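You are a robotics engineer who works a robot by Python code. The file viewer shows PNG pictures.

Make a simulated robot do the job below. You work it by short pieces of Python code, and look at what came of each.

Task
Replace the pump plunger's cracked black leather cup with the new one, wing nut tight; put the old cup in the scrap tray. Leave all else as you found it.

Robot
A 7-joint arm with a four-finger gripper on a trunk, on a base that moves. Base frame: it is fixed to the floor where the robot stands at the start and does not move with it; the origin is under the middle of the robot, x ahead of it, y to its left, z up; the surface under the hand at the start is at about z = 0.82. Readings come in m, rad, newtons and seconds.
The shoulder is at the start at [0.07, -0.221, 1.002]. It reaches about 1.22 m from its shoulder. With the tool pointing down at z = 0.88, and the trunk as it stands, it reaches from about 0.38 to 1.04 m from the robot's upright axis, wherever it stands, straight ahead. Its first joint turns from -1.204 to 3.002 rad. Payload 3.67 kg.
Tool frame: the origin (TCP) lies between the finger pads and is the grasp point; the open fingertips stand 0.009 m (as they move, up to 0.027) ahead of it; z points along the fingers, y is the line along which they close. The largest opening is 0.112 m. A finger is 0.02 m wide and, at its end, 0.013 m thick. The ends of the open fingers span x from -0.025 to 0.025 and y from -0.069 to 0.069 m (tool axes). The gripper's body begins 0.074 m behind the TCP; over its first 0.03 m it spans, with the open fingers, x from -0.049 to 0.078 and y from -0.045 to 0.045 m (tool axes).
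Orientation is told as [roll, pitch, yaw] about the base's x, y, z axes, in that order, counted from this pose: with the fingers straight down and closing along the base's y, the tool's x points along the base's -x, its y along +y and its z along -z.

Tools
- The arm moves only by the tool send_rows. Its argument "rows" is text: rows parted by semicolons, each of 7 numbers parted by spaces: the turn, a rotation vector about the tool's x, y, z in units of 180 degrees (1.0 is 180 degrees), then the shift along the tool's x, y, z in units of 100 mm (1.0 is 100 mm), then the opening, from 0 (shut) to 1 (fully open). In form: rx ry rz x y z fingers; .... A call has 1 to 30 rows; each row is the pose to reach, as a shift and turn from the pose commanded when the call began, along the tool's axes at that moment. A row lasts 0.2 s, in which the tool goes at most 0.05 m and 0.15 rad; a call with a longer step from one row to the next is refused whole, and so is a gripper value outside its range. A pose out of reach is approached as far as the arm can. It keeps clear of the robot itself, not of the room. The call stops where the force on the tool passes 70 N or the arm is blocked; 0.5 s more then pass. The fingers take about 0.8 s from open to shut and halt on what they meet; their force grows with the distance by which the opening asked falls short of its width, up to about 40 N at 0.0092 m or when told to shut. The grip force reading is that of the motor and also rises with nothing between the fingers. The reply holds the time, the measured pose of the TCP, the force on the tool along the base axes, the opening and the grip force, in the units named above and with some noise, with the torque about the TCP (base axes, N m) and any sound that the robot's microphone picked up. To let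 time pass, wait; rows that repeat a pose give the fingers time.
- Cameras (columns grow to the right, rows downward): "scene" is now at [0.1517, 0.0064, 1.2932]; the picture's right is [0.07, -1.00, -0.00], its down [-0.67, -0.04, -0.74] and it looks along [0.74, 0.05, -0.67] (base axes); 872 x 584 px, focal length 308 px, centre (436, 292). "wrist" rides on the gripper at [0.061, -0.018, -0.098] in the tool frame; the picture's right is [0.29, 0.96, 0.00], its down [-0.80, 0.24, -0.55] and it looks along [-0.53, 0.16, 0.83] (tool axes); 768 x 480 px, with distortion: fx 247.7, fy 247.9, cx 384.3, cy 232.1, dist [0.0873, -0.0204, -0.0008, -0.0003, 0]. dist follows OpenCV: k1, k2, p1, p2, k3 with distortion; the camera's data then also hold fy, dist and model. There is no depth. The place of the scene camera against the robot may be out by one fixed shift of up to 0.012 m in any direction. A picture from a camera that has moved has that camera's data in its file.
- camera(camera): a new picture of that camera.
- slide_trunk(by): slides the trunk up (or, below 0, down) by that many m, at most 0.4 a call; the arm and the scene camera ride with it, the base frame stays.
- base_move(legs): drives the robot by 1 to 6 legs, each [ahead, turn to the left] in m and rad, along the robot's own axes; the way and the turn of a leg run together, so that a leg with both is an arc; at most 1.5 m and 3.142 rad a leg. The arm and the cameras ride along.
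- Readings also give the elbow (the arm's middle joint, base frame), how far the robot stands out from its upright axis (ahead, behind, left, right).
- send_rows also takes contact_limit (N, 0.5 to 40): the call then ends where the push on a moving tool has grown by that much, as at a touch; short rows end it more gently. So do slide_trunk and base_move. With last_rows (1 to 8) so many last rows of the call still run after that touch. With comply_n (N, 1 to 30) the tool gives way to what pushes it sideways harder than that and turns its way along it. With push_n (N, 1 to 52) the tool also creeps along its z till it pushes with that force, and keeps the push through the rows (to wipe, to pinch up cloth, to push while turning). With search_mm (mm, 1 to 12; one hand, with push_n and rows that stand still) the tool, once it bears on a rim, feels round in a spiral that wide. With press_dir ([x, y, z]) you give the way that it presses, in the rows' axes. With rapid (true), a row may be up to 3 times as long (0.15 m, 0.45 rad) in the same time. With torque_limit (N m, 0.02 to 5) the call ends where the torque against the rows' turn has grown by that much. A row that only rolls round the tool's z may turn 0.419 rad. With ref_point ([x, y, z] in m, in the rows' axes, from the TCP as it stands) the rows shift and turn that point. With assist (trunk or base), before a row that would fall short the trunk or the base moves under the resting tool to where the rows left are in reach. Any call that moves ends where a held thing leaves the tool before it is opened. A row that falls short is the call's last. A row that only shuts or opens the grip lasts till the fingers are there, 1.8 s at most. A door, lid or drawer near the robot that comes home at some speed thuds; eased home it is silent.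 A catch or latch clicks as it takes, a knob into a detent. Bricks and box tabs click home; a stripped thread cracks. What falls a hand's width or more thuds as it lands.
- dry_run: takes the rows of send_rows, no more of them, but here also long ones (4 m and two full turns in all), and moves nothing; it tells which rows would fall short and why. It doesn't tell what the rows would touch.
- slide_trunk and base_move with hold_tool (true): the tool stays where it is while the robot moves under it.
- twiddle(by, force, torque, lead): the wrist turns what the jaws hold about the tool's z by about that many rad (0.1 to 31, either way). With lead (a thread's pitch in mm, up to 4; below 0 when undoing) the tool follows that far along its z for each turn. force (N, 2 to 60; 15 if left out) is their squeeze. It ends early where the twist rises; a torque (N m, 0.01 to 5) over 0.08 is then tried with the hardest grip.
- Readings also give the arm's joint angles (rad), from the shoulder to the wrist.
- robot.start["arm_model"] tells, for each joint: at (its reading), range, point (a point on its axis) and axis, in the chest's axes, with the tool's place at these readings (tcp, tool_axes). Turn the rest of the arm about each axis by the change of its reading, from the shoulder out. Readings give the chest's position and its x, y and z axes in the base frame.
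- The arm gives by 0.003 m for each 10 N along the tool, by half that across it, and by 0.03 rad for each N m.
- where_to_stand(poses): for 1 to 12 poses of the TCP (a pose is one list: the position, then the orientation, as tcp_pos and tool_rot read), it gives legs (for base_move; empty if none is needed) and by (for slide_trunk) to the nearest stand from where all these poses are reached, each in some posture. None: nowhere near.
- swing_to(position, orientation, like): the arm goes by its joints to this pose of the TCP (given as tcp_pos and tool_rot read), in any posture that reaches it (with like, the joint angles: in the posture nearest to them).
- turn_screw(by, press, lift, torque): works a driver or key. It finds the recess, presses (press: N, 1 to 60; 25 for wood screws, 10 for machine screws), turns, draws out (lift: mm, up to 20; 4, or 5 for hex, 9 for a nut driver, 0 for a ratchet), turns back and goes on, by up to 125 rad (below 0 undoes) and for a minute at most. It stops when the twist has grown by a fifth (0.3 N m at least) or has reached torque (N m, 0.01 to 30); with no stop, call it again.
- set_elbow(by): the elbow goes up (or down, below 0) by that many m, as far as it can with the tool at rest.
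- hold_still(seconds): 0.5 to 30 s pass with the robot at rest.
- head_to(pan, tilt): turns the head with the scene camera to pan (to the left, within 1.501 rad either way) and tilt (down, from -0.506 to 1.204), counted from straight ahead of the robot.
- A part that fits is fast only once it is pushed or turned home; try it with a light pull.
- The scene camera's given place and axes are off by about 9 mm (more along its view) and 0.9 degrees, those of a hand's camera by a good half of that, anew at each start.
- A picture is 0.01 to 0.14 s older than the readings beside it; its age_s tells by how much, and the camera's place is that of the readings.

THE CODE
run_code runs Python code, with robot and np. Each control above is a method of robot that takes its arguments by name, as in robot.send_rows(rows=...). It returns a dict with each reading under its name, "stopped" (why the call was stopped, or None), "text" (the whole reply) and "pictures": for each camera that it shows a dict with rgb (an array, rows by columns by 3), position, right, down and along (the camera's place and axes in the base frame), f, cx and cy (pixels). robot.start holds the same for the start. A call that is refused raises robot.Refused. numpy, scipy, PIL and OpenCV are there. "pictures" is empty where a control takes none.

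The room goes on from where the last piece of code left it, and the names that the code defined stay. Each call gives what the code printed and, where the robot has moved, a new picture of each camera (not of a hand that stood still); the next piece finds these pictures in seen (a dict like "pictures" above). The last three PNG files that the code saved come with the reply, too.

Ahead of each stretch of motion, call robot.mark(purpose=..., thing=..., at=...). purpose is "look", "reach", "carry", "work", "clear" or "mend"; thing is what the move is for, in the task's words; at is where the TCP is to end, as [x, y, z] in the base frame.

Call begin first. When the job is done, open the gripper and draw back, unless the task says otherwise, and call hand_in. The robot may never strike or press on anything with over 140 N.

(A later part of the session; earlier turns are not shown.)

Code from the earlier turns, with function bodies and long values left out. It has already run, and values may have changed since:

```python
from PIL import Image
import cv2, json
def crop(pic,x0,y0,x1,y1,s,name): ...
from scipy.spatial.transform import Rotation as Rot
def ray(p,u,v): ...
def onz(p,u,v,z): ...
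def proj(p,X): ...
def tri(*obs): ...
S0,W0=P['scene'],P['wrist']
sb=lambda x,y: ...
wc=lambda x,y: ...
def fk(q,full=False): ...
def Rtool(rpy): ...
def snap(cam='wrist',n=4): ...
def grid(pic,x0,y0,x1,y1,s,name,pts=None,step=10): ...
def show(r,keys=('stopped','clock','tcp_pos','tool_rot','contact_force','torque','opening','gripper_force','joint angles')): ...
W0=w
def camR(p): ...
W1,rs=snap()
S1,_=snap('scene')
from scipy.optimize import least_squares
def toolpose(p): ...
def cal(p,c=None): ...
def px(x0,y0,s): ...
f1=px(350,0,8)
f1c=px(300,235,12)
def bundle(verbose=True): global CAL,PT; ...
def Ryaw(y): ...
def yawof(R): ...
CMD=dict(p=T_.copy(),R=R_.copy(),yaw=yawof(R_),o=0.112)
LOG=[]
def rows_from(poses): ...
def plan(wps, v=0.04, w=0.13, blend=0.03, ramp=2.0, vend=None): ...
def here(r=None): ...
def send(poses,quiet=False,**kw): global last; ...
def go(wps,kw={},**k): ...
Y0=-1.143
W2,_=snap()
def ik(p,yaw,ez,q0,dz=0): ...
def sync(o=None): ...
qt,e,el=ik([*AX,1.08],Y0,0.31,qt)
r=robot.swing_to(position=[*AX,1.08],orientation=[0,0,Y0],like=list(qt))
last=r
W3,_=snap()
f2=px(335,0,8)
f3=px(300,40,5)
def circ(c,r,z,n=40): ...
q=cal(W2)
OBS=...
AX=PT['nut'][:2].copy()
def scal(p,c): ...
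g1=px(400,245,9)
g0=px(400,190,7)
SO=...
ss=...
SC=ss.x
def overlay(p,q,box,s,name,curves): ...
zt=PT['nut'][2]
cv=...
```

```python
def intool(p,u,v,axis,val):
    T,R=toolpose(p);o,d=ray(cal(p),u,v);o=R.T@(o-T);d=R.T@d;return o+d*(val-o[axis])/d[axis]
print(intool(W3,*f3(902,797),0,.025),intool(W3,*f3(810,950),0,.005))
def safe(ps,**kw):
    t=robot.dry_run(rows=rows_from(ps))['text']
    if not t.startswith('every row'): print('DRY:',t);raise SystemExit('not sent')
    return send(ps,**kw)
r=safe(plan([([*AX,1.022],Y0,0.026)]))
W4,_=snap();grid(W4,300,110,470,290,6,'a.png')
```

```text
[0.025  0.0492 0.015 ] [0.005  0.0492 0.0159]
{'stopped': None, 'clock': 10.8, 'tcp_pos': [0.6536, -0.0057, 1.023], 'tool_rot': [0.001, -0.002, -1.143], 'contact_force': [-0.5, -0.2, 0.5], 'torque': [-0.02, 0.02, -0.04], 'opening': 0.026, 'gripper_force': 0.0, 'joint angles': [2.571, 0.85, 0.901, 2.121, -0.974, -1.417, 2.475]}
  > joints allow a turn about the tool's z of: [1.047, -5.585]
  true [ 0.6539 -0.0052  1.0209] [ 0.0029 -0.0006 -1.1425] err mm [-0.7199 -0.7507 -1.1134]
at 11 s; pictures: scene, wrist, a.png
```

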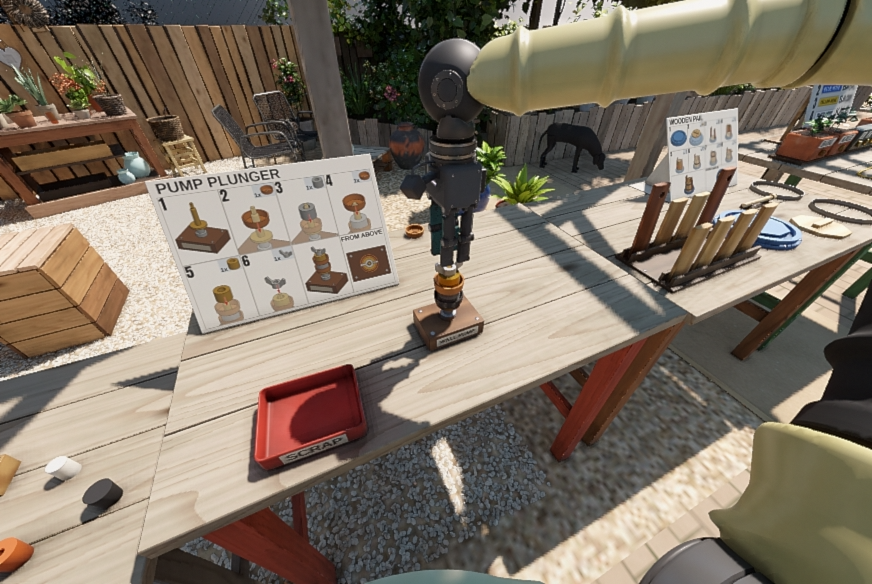

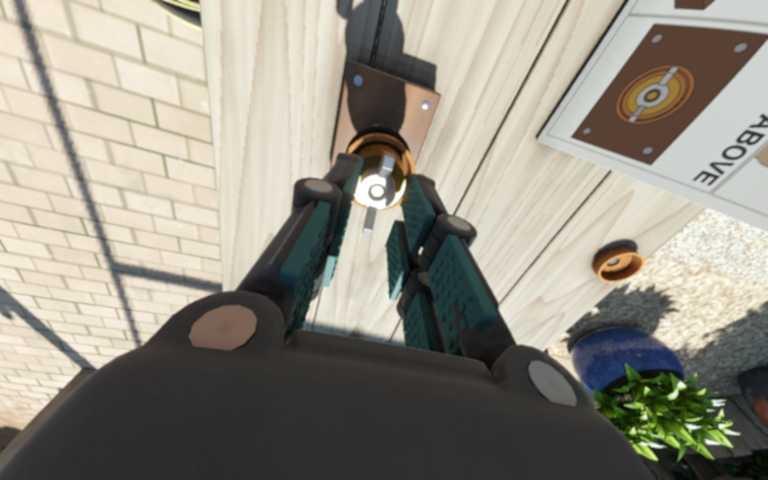

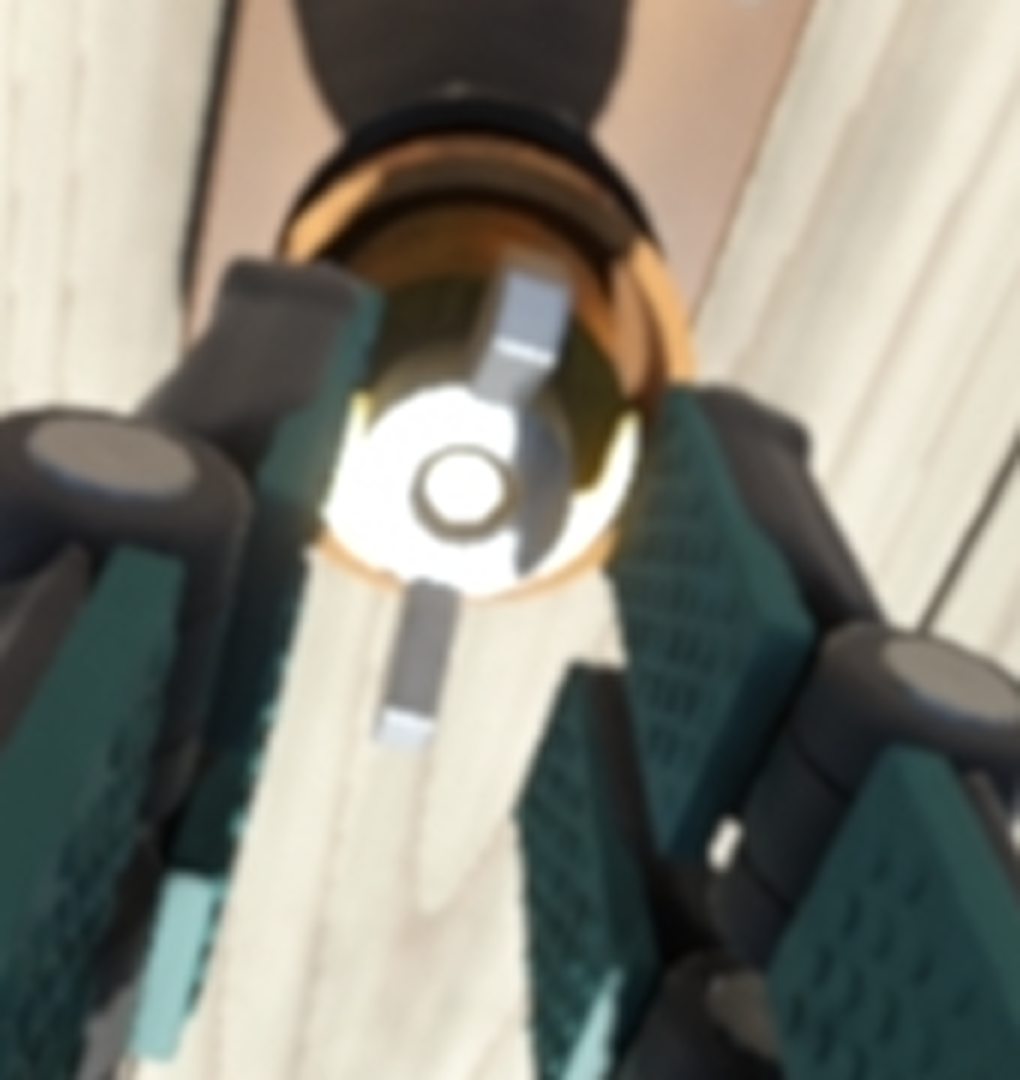

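```python
f4=px(300,110,6)
for uv,x in(((668,385),.025),((608,566),.005),((570,664),-.005),((513,808),-.025),((385,293),.025)): print(intool(W4,*f4(*uv),0,x))
OBS+=[(W4,'nut',f4(465,492)),(W4,'wL',f4(526,351)),(W4,'wR',f4(409,714))]
grid(W4,335,55,450,135,8,'a.png');grid(W4,580,230,660,295,10,'b.png')
s=bundle();T,R=toolpose(W4)
for n in('nut','wL','wR'):print(n,R.T@(PT[n]-T))
print(np.mean([Rtool(r['tool_rot']).T@(T-np.array(r['tcp_pos'])) for r,T,R in LOG],0))
```

```text
[0.025  0.0126 0.0242]
[0.005  0.0142 0.0285]
[-0.005   0.0134  0.0257]
[-0.025   0.0135  0.028 ]
[ 0.025  -0.0129  0.0266]
cal [ 0.0033  0.0035 -0.0041 -0.0047  0.0127  0.0031] [ 0.0005  0.0002 -0.0022] sd [0.0005 0.0003 0.0011 0.0017 0.0017 0.0012] rms 0.5749547545061251 max 1.8113093937730893
nut [ 0.6545 -0.0045  0.9736] [0.0002 0.0003 0.0012]
sNR [ 0.645  -0.0619  0.8541] [0.0004 0.0005 0.0018]
sNL [0.6051 0.0255 0.8544] [0.0004 0.0004 0.0019]
sFR [ 0.7052 -0.0352  0.8547] [0.0005 0.0006 0.0022]
sFL [0.6654 0.0524 0.8528] [0.0004 0.0004 0.0033]
cuph [1.0425 0.0863 0.8209] [0.0024 0.0009 0.0032]
wL [0.6459 0.0148 0.9875] [0.0002 0.0002 0.0013]
wR [ 0.663  -0.0233  0.9868] [0.0002 0.0003 0.0013]
cupr [1.044  0.0873 0.8312] [0.0024 0.0009 0.0031]
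nut [0.0004 0.0007 0.0473]
wL [0.0215 0.001  0.0334]
wR [-0.0202  0.0008  0.0341]
[ 0.0003 -0.0006  0.0007]
at 11 s; pictures: a.png, b.png
```

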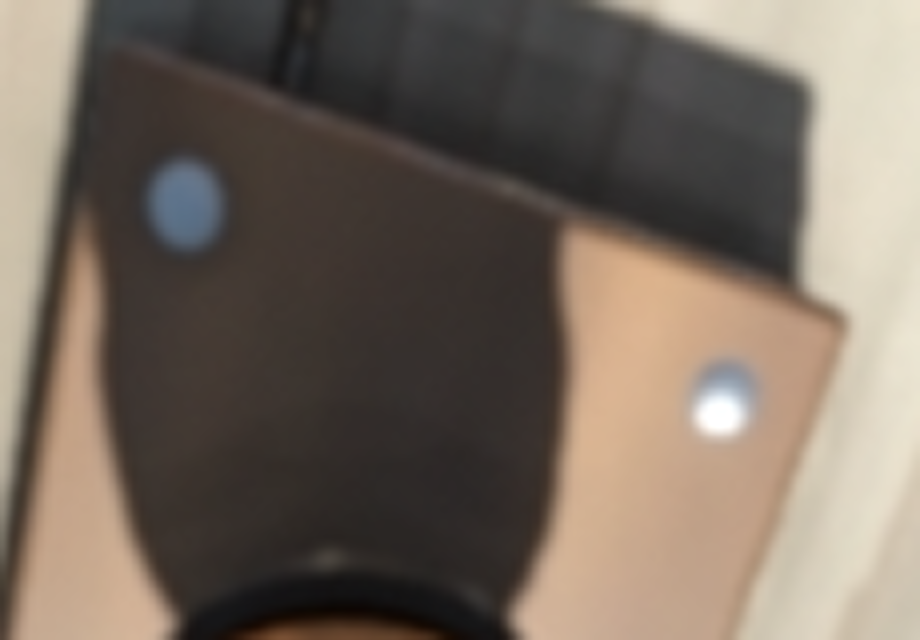

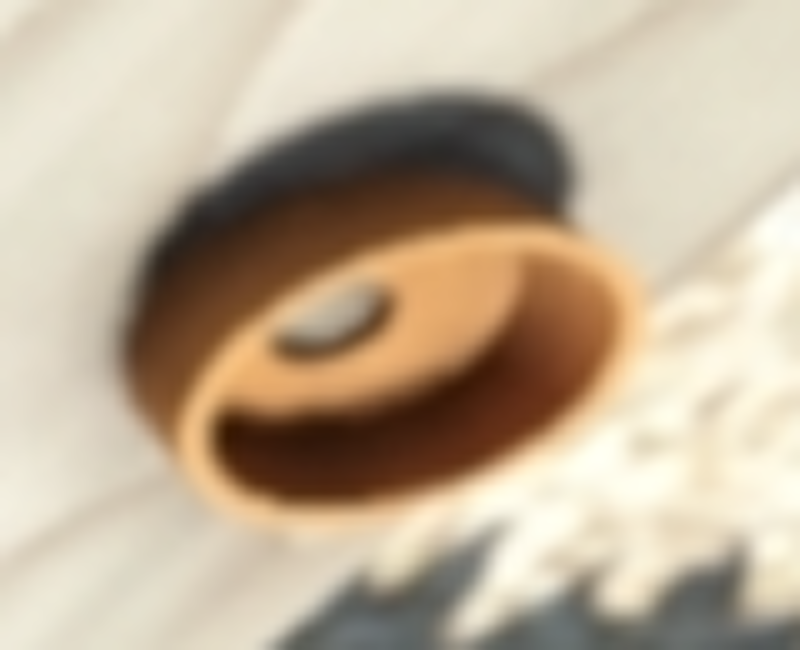

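```python
OBS+=[(W4,'sNL',px(335,55,8)(186,203)),(W4,'sFL',px(335,55,8)(724,400)),(W4,'cupr',px(580,230,10)(412,376))]
s=bundle(False);AX=PT['nut'][:2].copy();print(AX,PT['nut'],PT['cupr'])
tip=lambda o:0.027-(0.073-np.sqrt(0.073**2-(o/2-0.008)**2))
def rebase():
    # count from the pose the tool really has
    T,R=here();d=T-CMD['p'];CMD['p']=T;return d
print(rebase())
ZN=1.0022
ps=plan([([*AX,ZN],Y0,0.018)],v=0.012,ramp=1.5);ps.append(([*AX,ZN],Y0,0.0))
r=safe(ps)
W5,_=snap();grid(W5,300,110,470,290,6,'a.png');S5,_=snap('scene');grid(S5,410,220,490,330,9,'b.png')
```

```text
[ 0.6544 -0.0045] [ 0.6544 -0.0045  0.9736] [1.0428 0.0867 0.8329]
[-0.0007 -0.0008 -0.0011]
{'stopped': None, 'clock': 12.4, 'tcp_pos': [0.6558, -0.0048, 1.0024], 'tool_rot': [0.001, 0.0, -1.143], 'contact_force': [0.6, -2.1, -0.2], 'torque': [-0.03, 0.04, -0.01], 'opening': 0.0064, 'gripper_force': 39.1, 'joint angles': [2.548, 0.855, 0.894, 2.136, -1.002, -1.393, 2.489]}
  > joints allow a turn about the tool's z of: [1.047, -5.585]
  true [ 0.6536 -0.0049  1.0026] [-0.0006 -0.0012 -1.1435] err mm [-0.824  -0.396   0.3626]
at 12 s; pictures: scene, wrist, a.png, b.png
```

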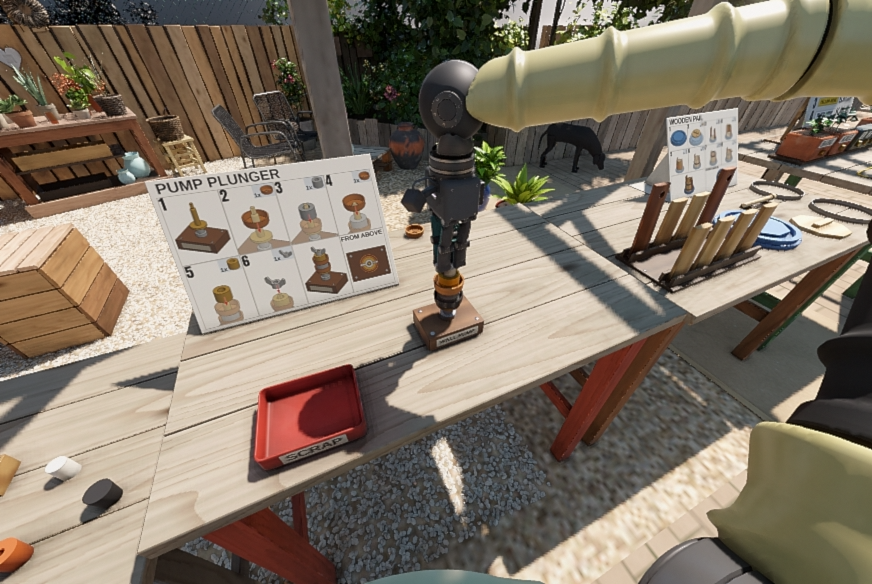

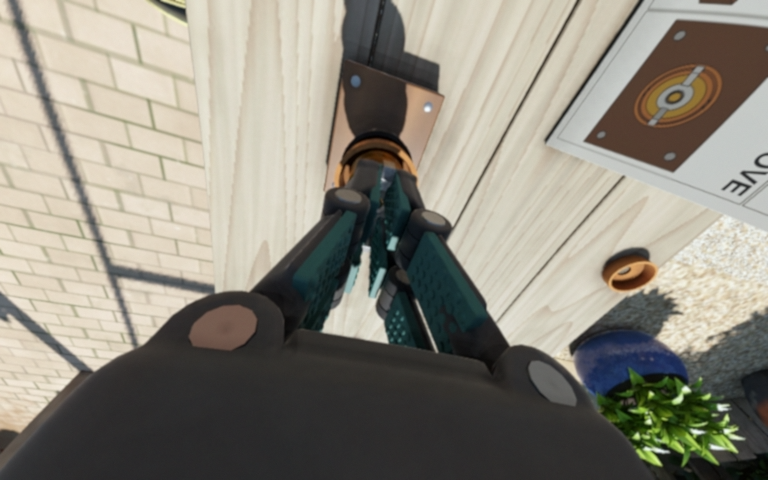

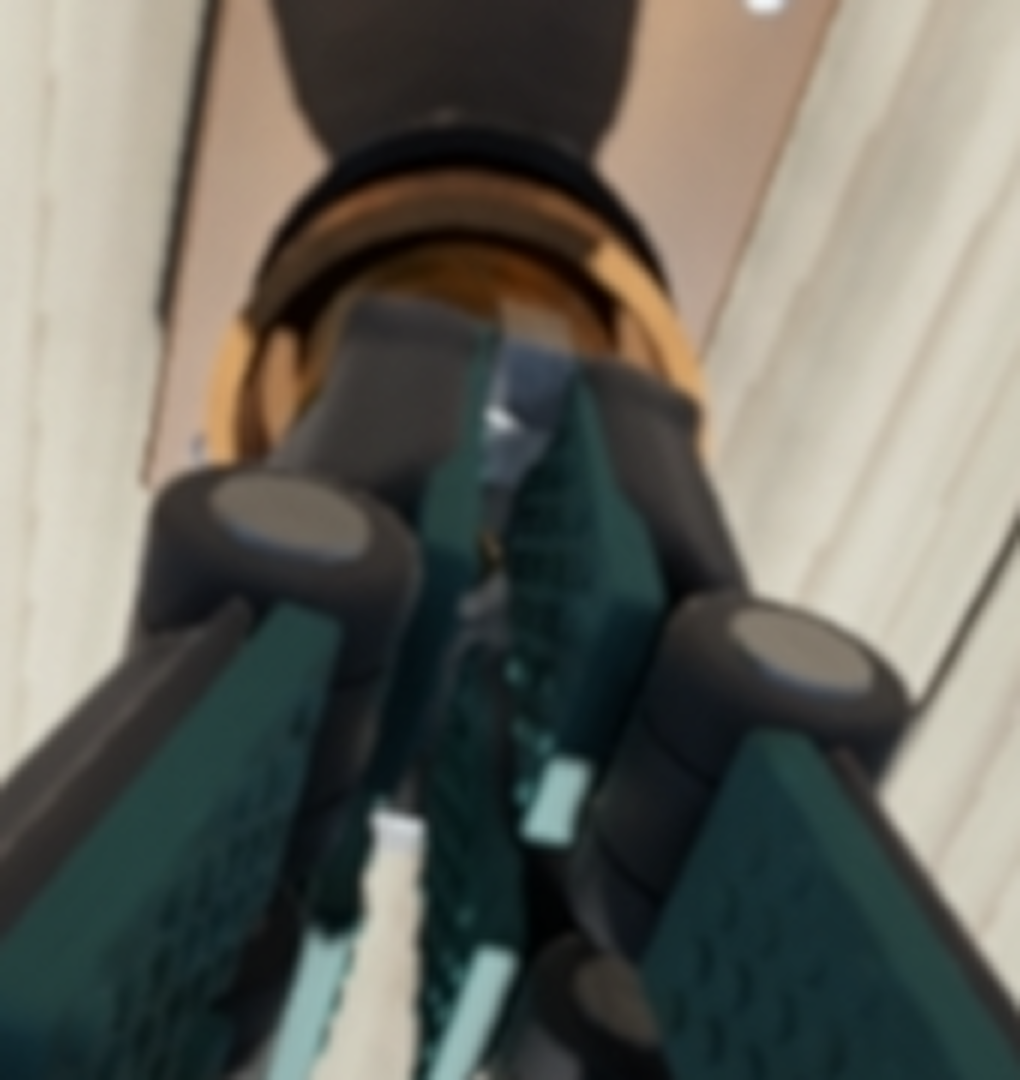

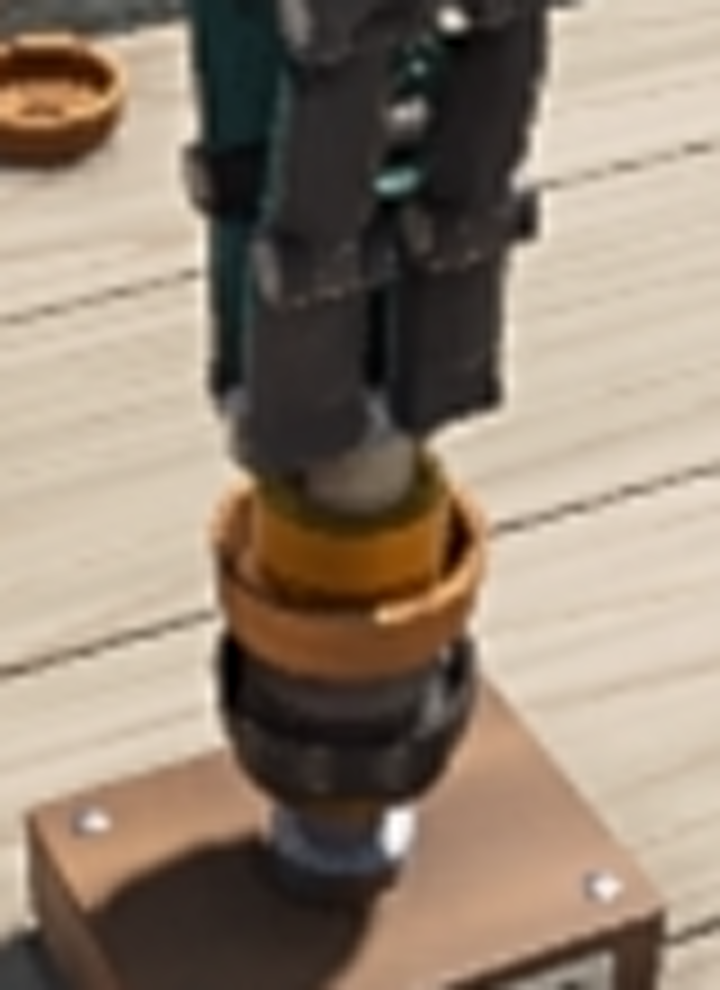

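```python
robot.mark(purpose='work',thing='wing nut',at=[*AX,ZN+0.008])
r=safe([([*AX,ZN],Y0+a,0.0) for a in(0.04,0.10,0.16)])
S6,_=snap('scene');grid(S6,410,220,490,360,7,'b.png')
```

```text
{'stopped': None, 'clock': 13.4, 'tcp_pos': [0.6558, -0.0048, 1.0025], 'tool_rot': [0.0, -0.001, -0.987], 'contact_force': [-0.4, -2.8, -0.4], 'torque': [-0.05, -0.05, -0.06], 'opening': 0.0064, 'gripper_force': 38.9, 'joint angles': [2.527, 0.864, 0.922, 2.135, -1.009, -1.41, 2.34]}
  > joints allow a turn about the tool's z of: [1.222, -5.585]
  true [ 0.654  -0.0048  1.0006] [-0.0005 -0.0006 -0.9856] err mm [-0.4801 -0.3575 -1.57  ]
at 13 s; pictures: scene, wrist, b.png
```

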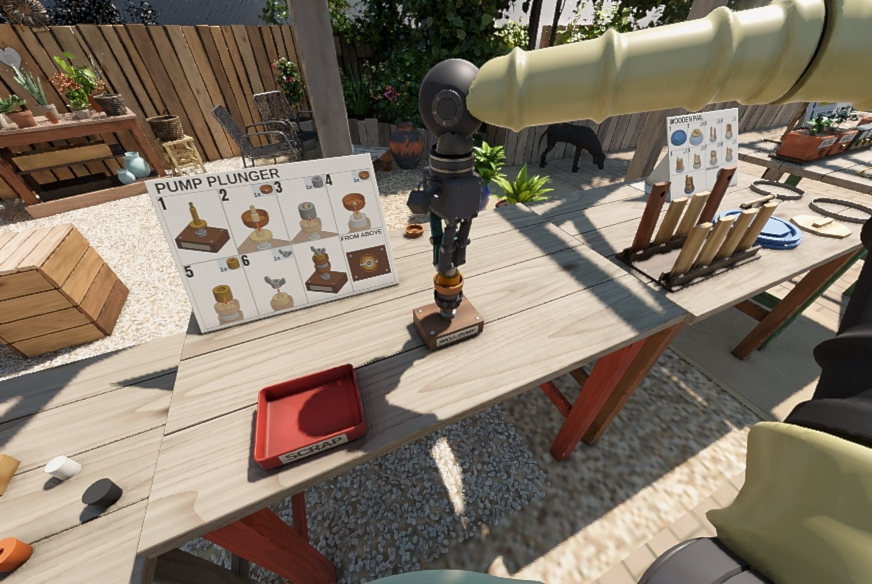

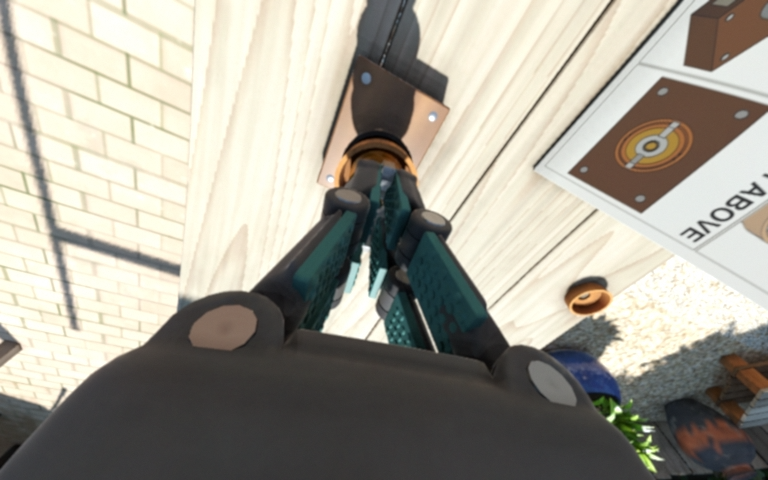

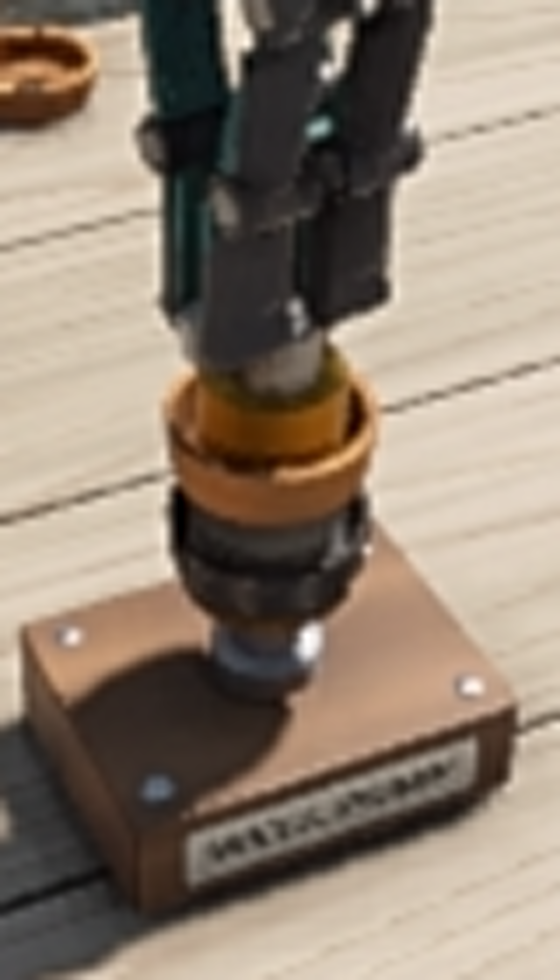

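```python
def stroke(y1,z1,o=0.0,w=0.36,xy=None):
    y0,z0=CMD['yaw'],CMD['p'][2];xy=CMD['p'][:2] if xy is None else xy
    n=int(np.ceil(abs(y1-y0)/w+1.5));k=np.arange(n)+.5;sp=np.minimum(1,np.minimum(k,n-k)/1.5);s=np.cumsum(sp)/sp.sum()
    return [([*xy,z0+(z1-z0)*t],y0+(y1-y0)*t,o) for t in s]
ps=stroke(Y0+5.2,ZN+0.0017)
print(robot.dry_run(rows=rows_from(ps))['text'])
r=safe(ps)
W7,_=snap();grid(W7,300,110,470,290,6,'a.png');S7,_=snap('scene');grid(S7,410,220,490,360,7,'b.png')
```

```text
would fall short: row 10, 11, 12, 13, 14, 15, 16 (row 10: joint 1, 7 at its end (1 is at the shoulder); short by 0.001 m and 1.78 rad; another posture of the arm reaches the last pose; with assist the robot looks for a place from which the rows are in reach)
DRY: would fall short: row 10, 11, 12, 13, 14, 15, 16 (row 10: joint 1, 7 at its end (1 is at the shoulder); short by 0.001 m and 1.78 rad; another posture of the arm reaches the last pose; with assist the robot looks for a place from which the rows are in reach)
Traceback (most recent call last):
  File "code19", line 8, in <module>
    r=safe(ps)
  File "code15", line 7, in safe
    if not t.startswith('every row'): print('DRY:',t);raise SystemExit('not sent')
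                                                      ^^^^^^^^^^^^^^^^^^^^^^^^^^^^
SystemExit: not sent
at 13 s; pictures: scene, wrist
```

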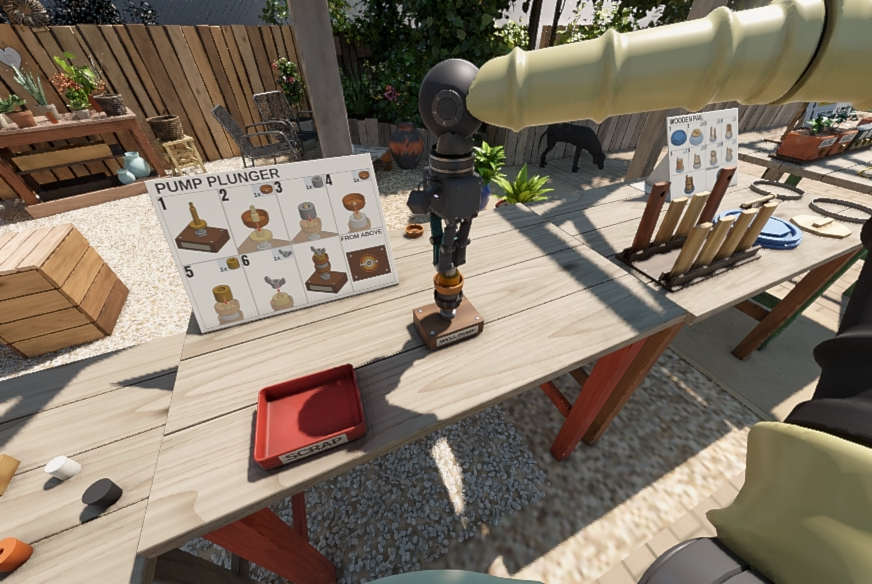

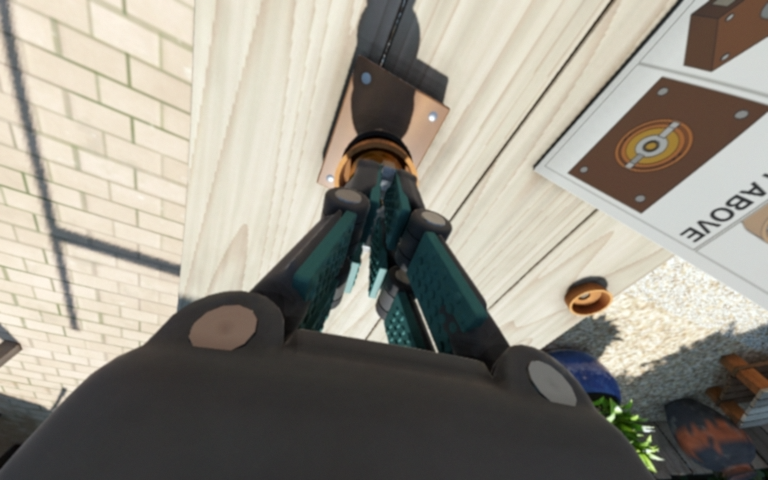

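```python
def rows_from(poses):
    out=[]
    for p,y,o in poses:
        dy=y-CMD['yaw']
        if abs(dy)>2.5: rv=np.array([0,0,-dy])/np.pi
        else: rv=Rot.from_matrix(CMD['R'].T@Ryaw(y)).as_rotvec()/np.pi
        sh=CMD['R'].T@(np.array(p)-CMD['p'])/0.1
        out.append(' '.join('%.5f'%v for v in [*rv,*sh,np.clip(o/0.112,0,1)]))
    return '; '.join(out)
ps=stroke(Y0+5.2,ZN+0.0017)
print(rows_from(ps).replace('; ','\n'))
r=safe(ps)
W7,_=snap();grid(W7,300,110,470,290,6,'a.png');S7,_=snap('scene');grid(S7,410,220,490,360,7,'b.png')
```

```text
0.00000 0.00000 -0.03646 0.00000 0.00000 -0.00039 0.00000
0.00000 0.00000 -0.14584 0.00000 0.00000 -0.00155 0.00000
0.00000 0.00000 -0.25523 0.00000 0.00000 -0.00270 0.00000
0.00000 0.00000 -0.36461 0.00000 0.00000 -0.00386 0.00000
0.00000 0.00000 -0.47399 0.00000 0.00000 -0.00502 0.00000
-0.00000 -0.00000 -0.58338 0.00000 0.00000 -0.00618 0.00000
-0.00000 -0.00000 -0.69276 0.00000 0.00000 -0.00734 0.00000
0.00000 0.00000 -0.80214 0.00000 0.00000 -0.00850 0.00000
0.00000 0.00000 -0.91152 0.00000 0.00000 -0.00966 0.00000
0.00000 0.00000 -1.02091 0.00000 0.00000 -0.01082 0.00000
0.00000 0.00000 -1.13029 0.00000 0.00000 -0.01198 0.00000
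0.00000 0.00000 -1.23967 0.00000 0.00000 -0.01314 0.00000
0.00000 0.00000 -1.34906 0.00000 0.00000 -0.01430 0.00000
0.00000 0.00000 -1.45844 0.00000 0.00000 -0.01545 0.00000
0.00000 0.00000 -1.56782 0.00000 0.00000 -0.01661 0.00000
0.00000 0.00000 -1.60428 0.00000 0.00000 -0.01700 0.00000
{'stopped': None, 'clock': 17.0, 'tcp_pos': [0.6558, -0.004, 1.0047], 'tool_rot': [-0.001, -0.001, -2.222], 'contact_force': [-1.1, -1.8, -2.6], 'torque': [0.02, 0.01, -0.01], 'opening': 0.0064, 'gripper_force': 38.7, 'joint angles': [2.044, 0.974, 1.513, 2.133, -1.168, -1.71, -2.552]}
  > joints allow a turn about the tool's z of: [6.283, -0.524]
  true [ 0.6539 -0.0048  1.0041] [ 0.0019 -0.0007 -2.2231] err mm [-0.5364 -0.3607  0.1784]
at 17 s; pictures: scene, wrist, a.png, b.png
```

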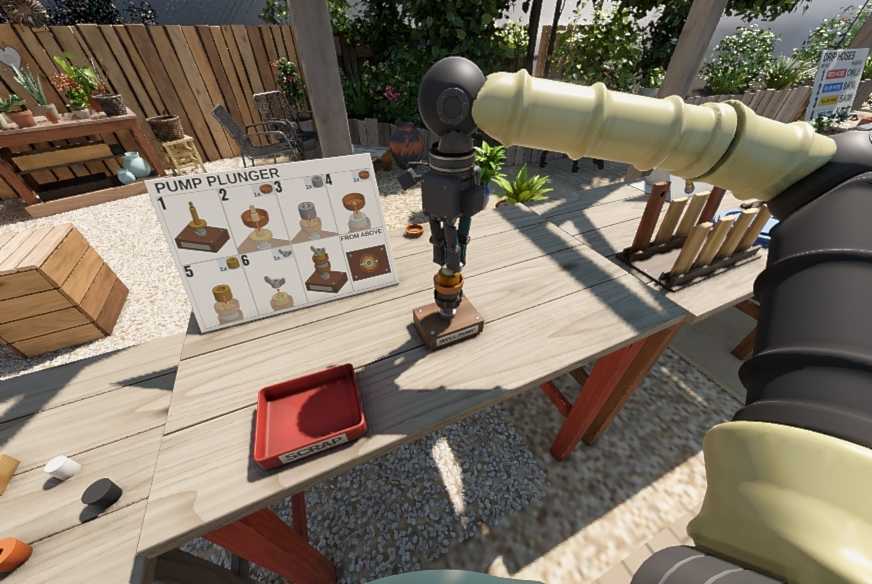

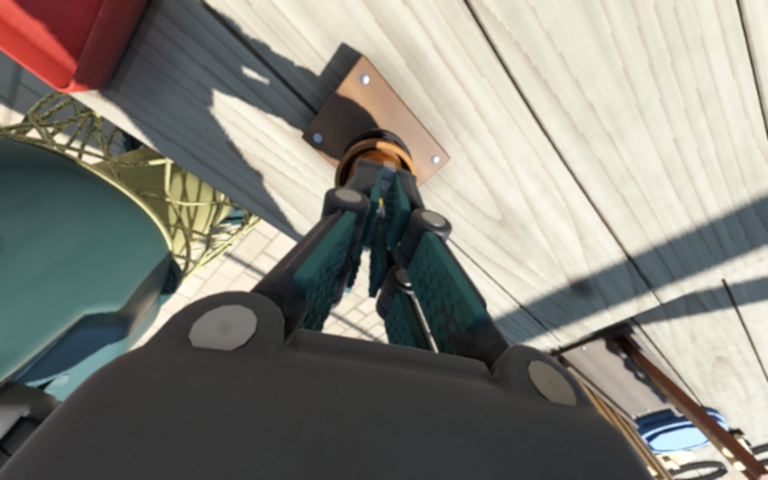

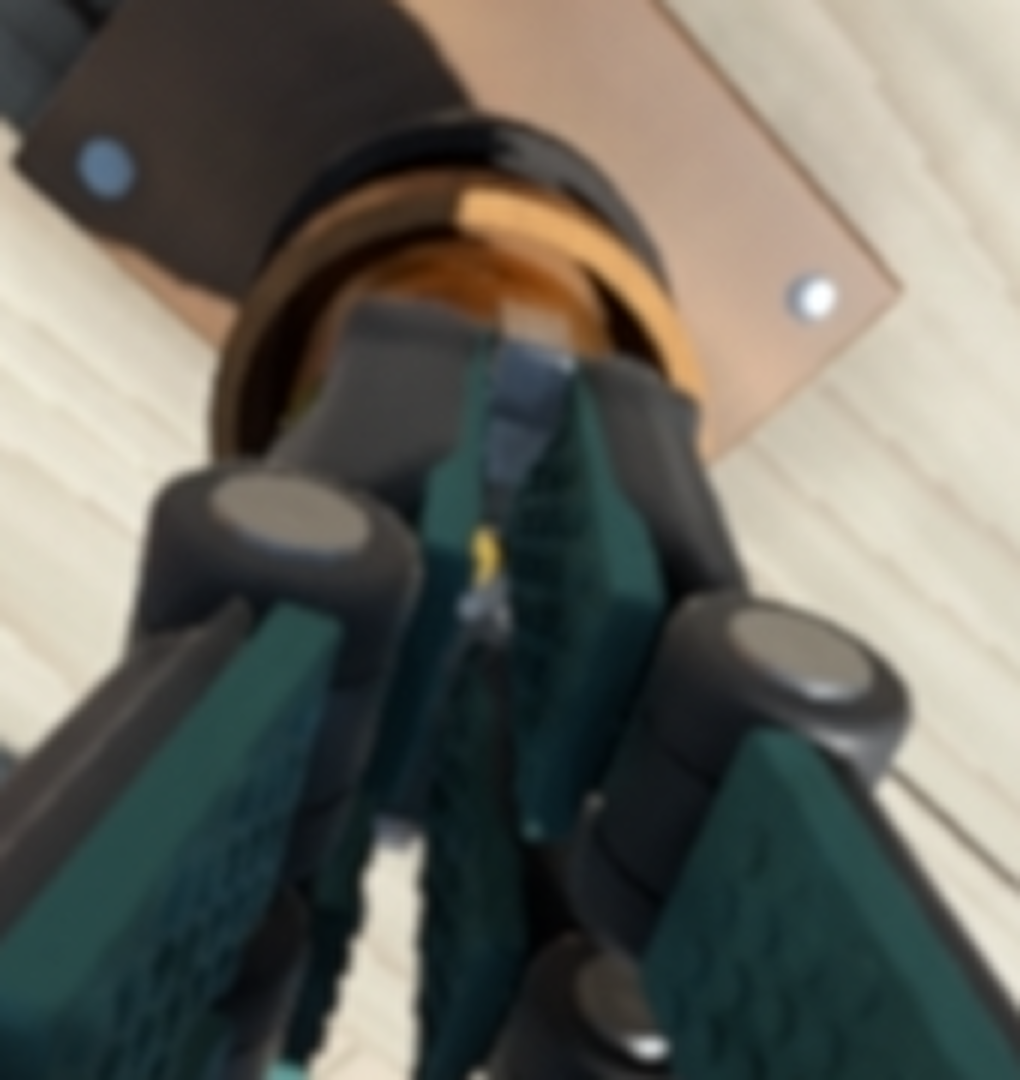

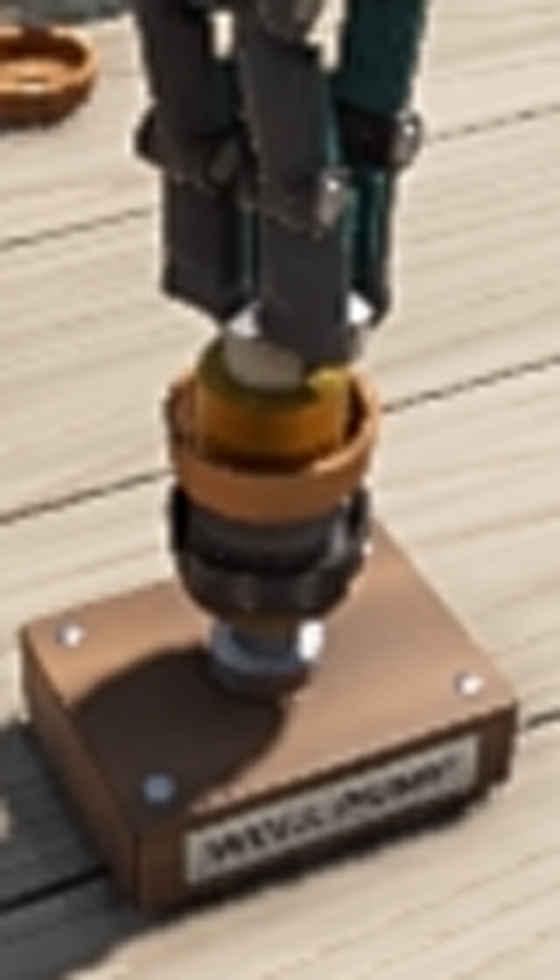

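```python
print(last['elbow'])
turned=5.2;PITCH=0.00125
XY=AX+np.array([-0.0002,-0.0003])
def cycle(ds=np.pi,pull=0.0009):
    global turned
    y=CMD['yaw'];zg=ZN+PITCH*turned/2/np.pi
    ps=[(CMD['p'].copy(),y,0.068)]
    b=stroke(y-np.pi,zg,0.068,w=0.41,xy=XY);b[-1]=(b[-1][0],b[-1][1],0.056);ps+=b+[([*XY,zg],y-np.pi,0.0)]
    keep=dict(CMD);CMD.update(p=np.array([*XY,zg]),yaw=y-np.pi)
    f=stroke(y-np.pi+ds,zg+PITCH*ds/2/np.pi+pull,0.0,w=0.40,xy=XY);CMD.update(keep)
    ps+=f+[f[-1]]
    r=safe(ps,quiet=True);turned+=ds
    print('turned %.2f'%turned,{k:r.get(k) for k in('stopped','clock','tcp_pos','contact_force','torque','opening','gripper_force','joint angles','elbow')},'cmd z %.4f'%CMD['p'][2])
    for l in r['text'].split('\n'):
        if 'sound' in l or 'mean' in l or 'heard' in l: print('  >',l)
    return r
r=cycle(2.4)
print(r['text'])
W8,_=snap();grid(W8,300,110,470,290,6,'a.png');S8,_=snap('scene');grid(S8,410,220,490,360,7,'b.png')
```

```text
[0.591, -0.4764, 1.1439]
turned 7.60 {'stopped': None, 'clock': 22.6, 'tcp_pos': [0.656, -0.0047, 1.0047], 'contact_force': [3.3, -1.3, -1.0], 'torque': [-0.03, -0.01, -0.04], 'opening': 0.0064, 'gripper_force': 39.0, 'joint angles': [2.094, 0.97, 1.452, 2.131, -1.152, -1.684, -1.82], 'elbow': [0.5868, -0.4723, 1.1591]} cmd z 1.0046
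clock: 22.6
tcp_pos: [0.656, -0.0047, 1.0047]
tool_rot: [0.002, 0.0, -2.967]
contact_force: [3.3, -1.3, -1.0]
torque: [-0.03, -0.01, -0.04]
opening: 0.0064
gripper_force: 39.0
joint angles: [2.094, 0.97, 1.452, 2.131, -1.152, -1.684, -1.82]
elbow: [0.5868, -0.4723, 1.1591]
joints allow a turn about the tool's z of: [5.585, -1.222]
trunk travel left (down, up): [-0.45, 0.39]
robot x, y, heading: [0.0476, 0.0045, 0.328]
stands out: [0.66, 0.28, 0.3, 0.712]
chest position: [0.0487, 0.0074, 1.0003]
chest axes: [[0.9465, 0.3228, -0.0004], [-0.3228, 0.9464, 0.0009], [0.0007, -0.0007, 1.0]]
head pan, tilt: [-0.328, 0.7]
at 23 s; pictures: scene, wrist, a.png, b.png
```

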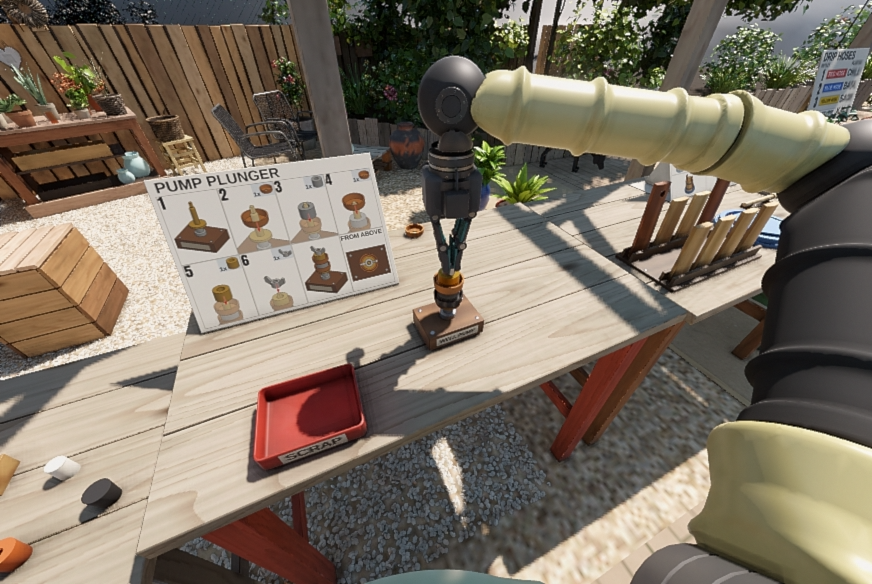

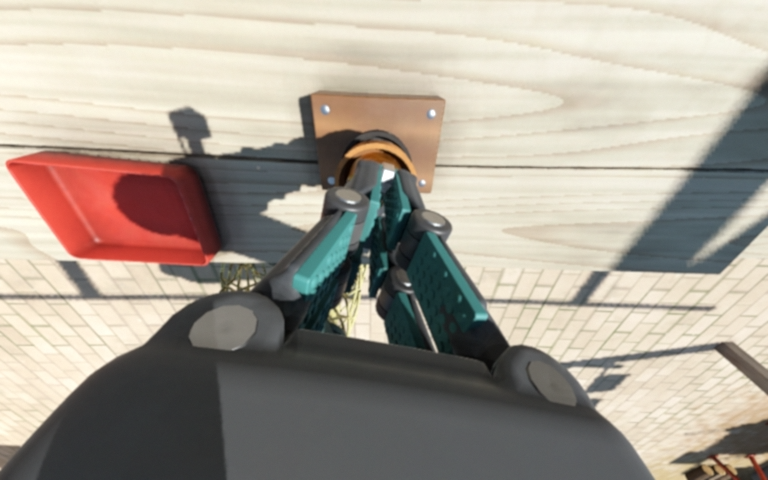

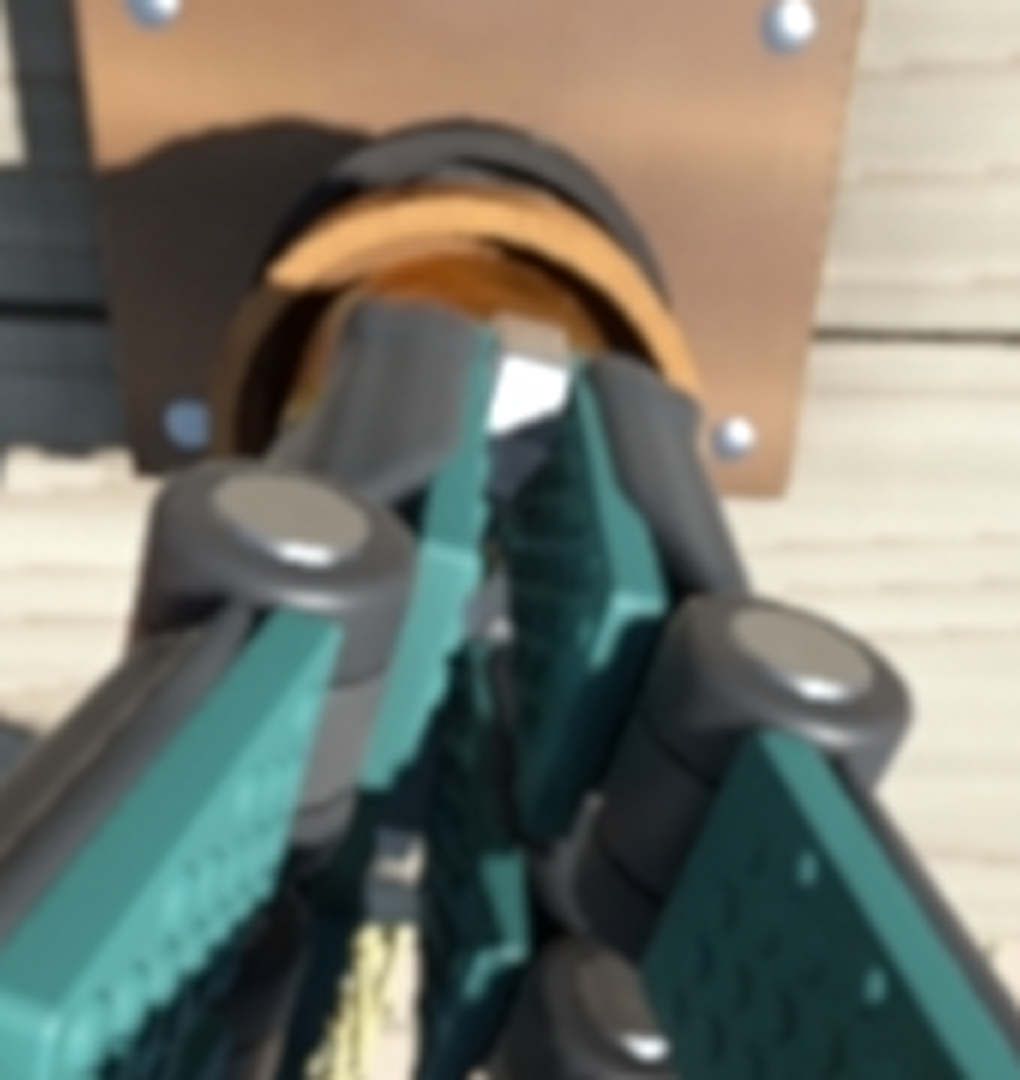

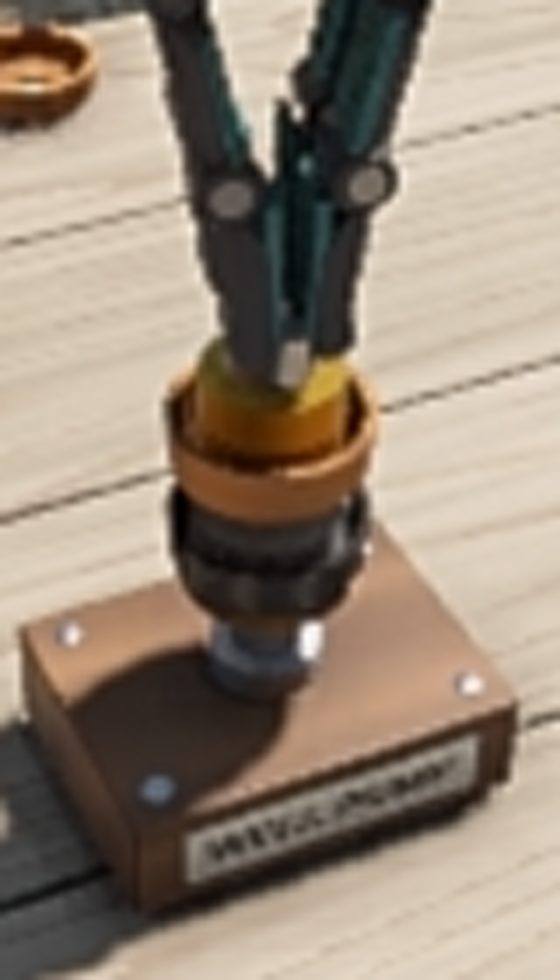

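```python
PITCH=0.0015
XY=AX+np.array([0.0001,-0.0004])
r=cycle(np.pi,0.0015)
W9,_=snap();grid(W9,300,110,470,290,6,'a.png');S9,_=snap('scene');grid(S9,410,220,490,360,7,'b.png')
```

```text
turned 10.74 {'stopped': None, 'clock': 28.6, 'tcp_pos': [0.6547, -0.0046, 1.005], 'contact_force': [-4.5, 2.2, -5.4], 'torque': [0.02, -0.01, -0.04], 'opening': 0.0064, 'gripper_force': 39.6, 'joint angles': [2.096, 0.974, 1.452, 2.136, -1.157, -1.679, -1.819], 'elbow': [0.5857, -0.4747, 1.1576]} cmd z 1.0063
at 29 s; pictures: scene, wrist, a.png, b.png
```

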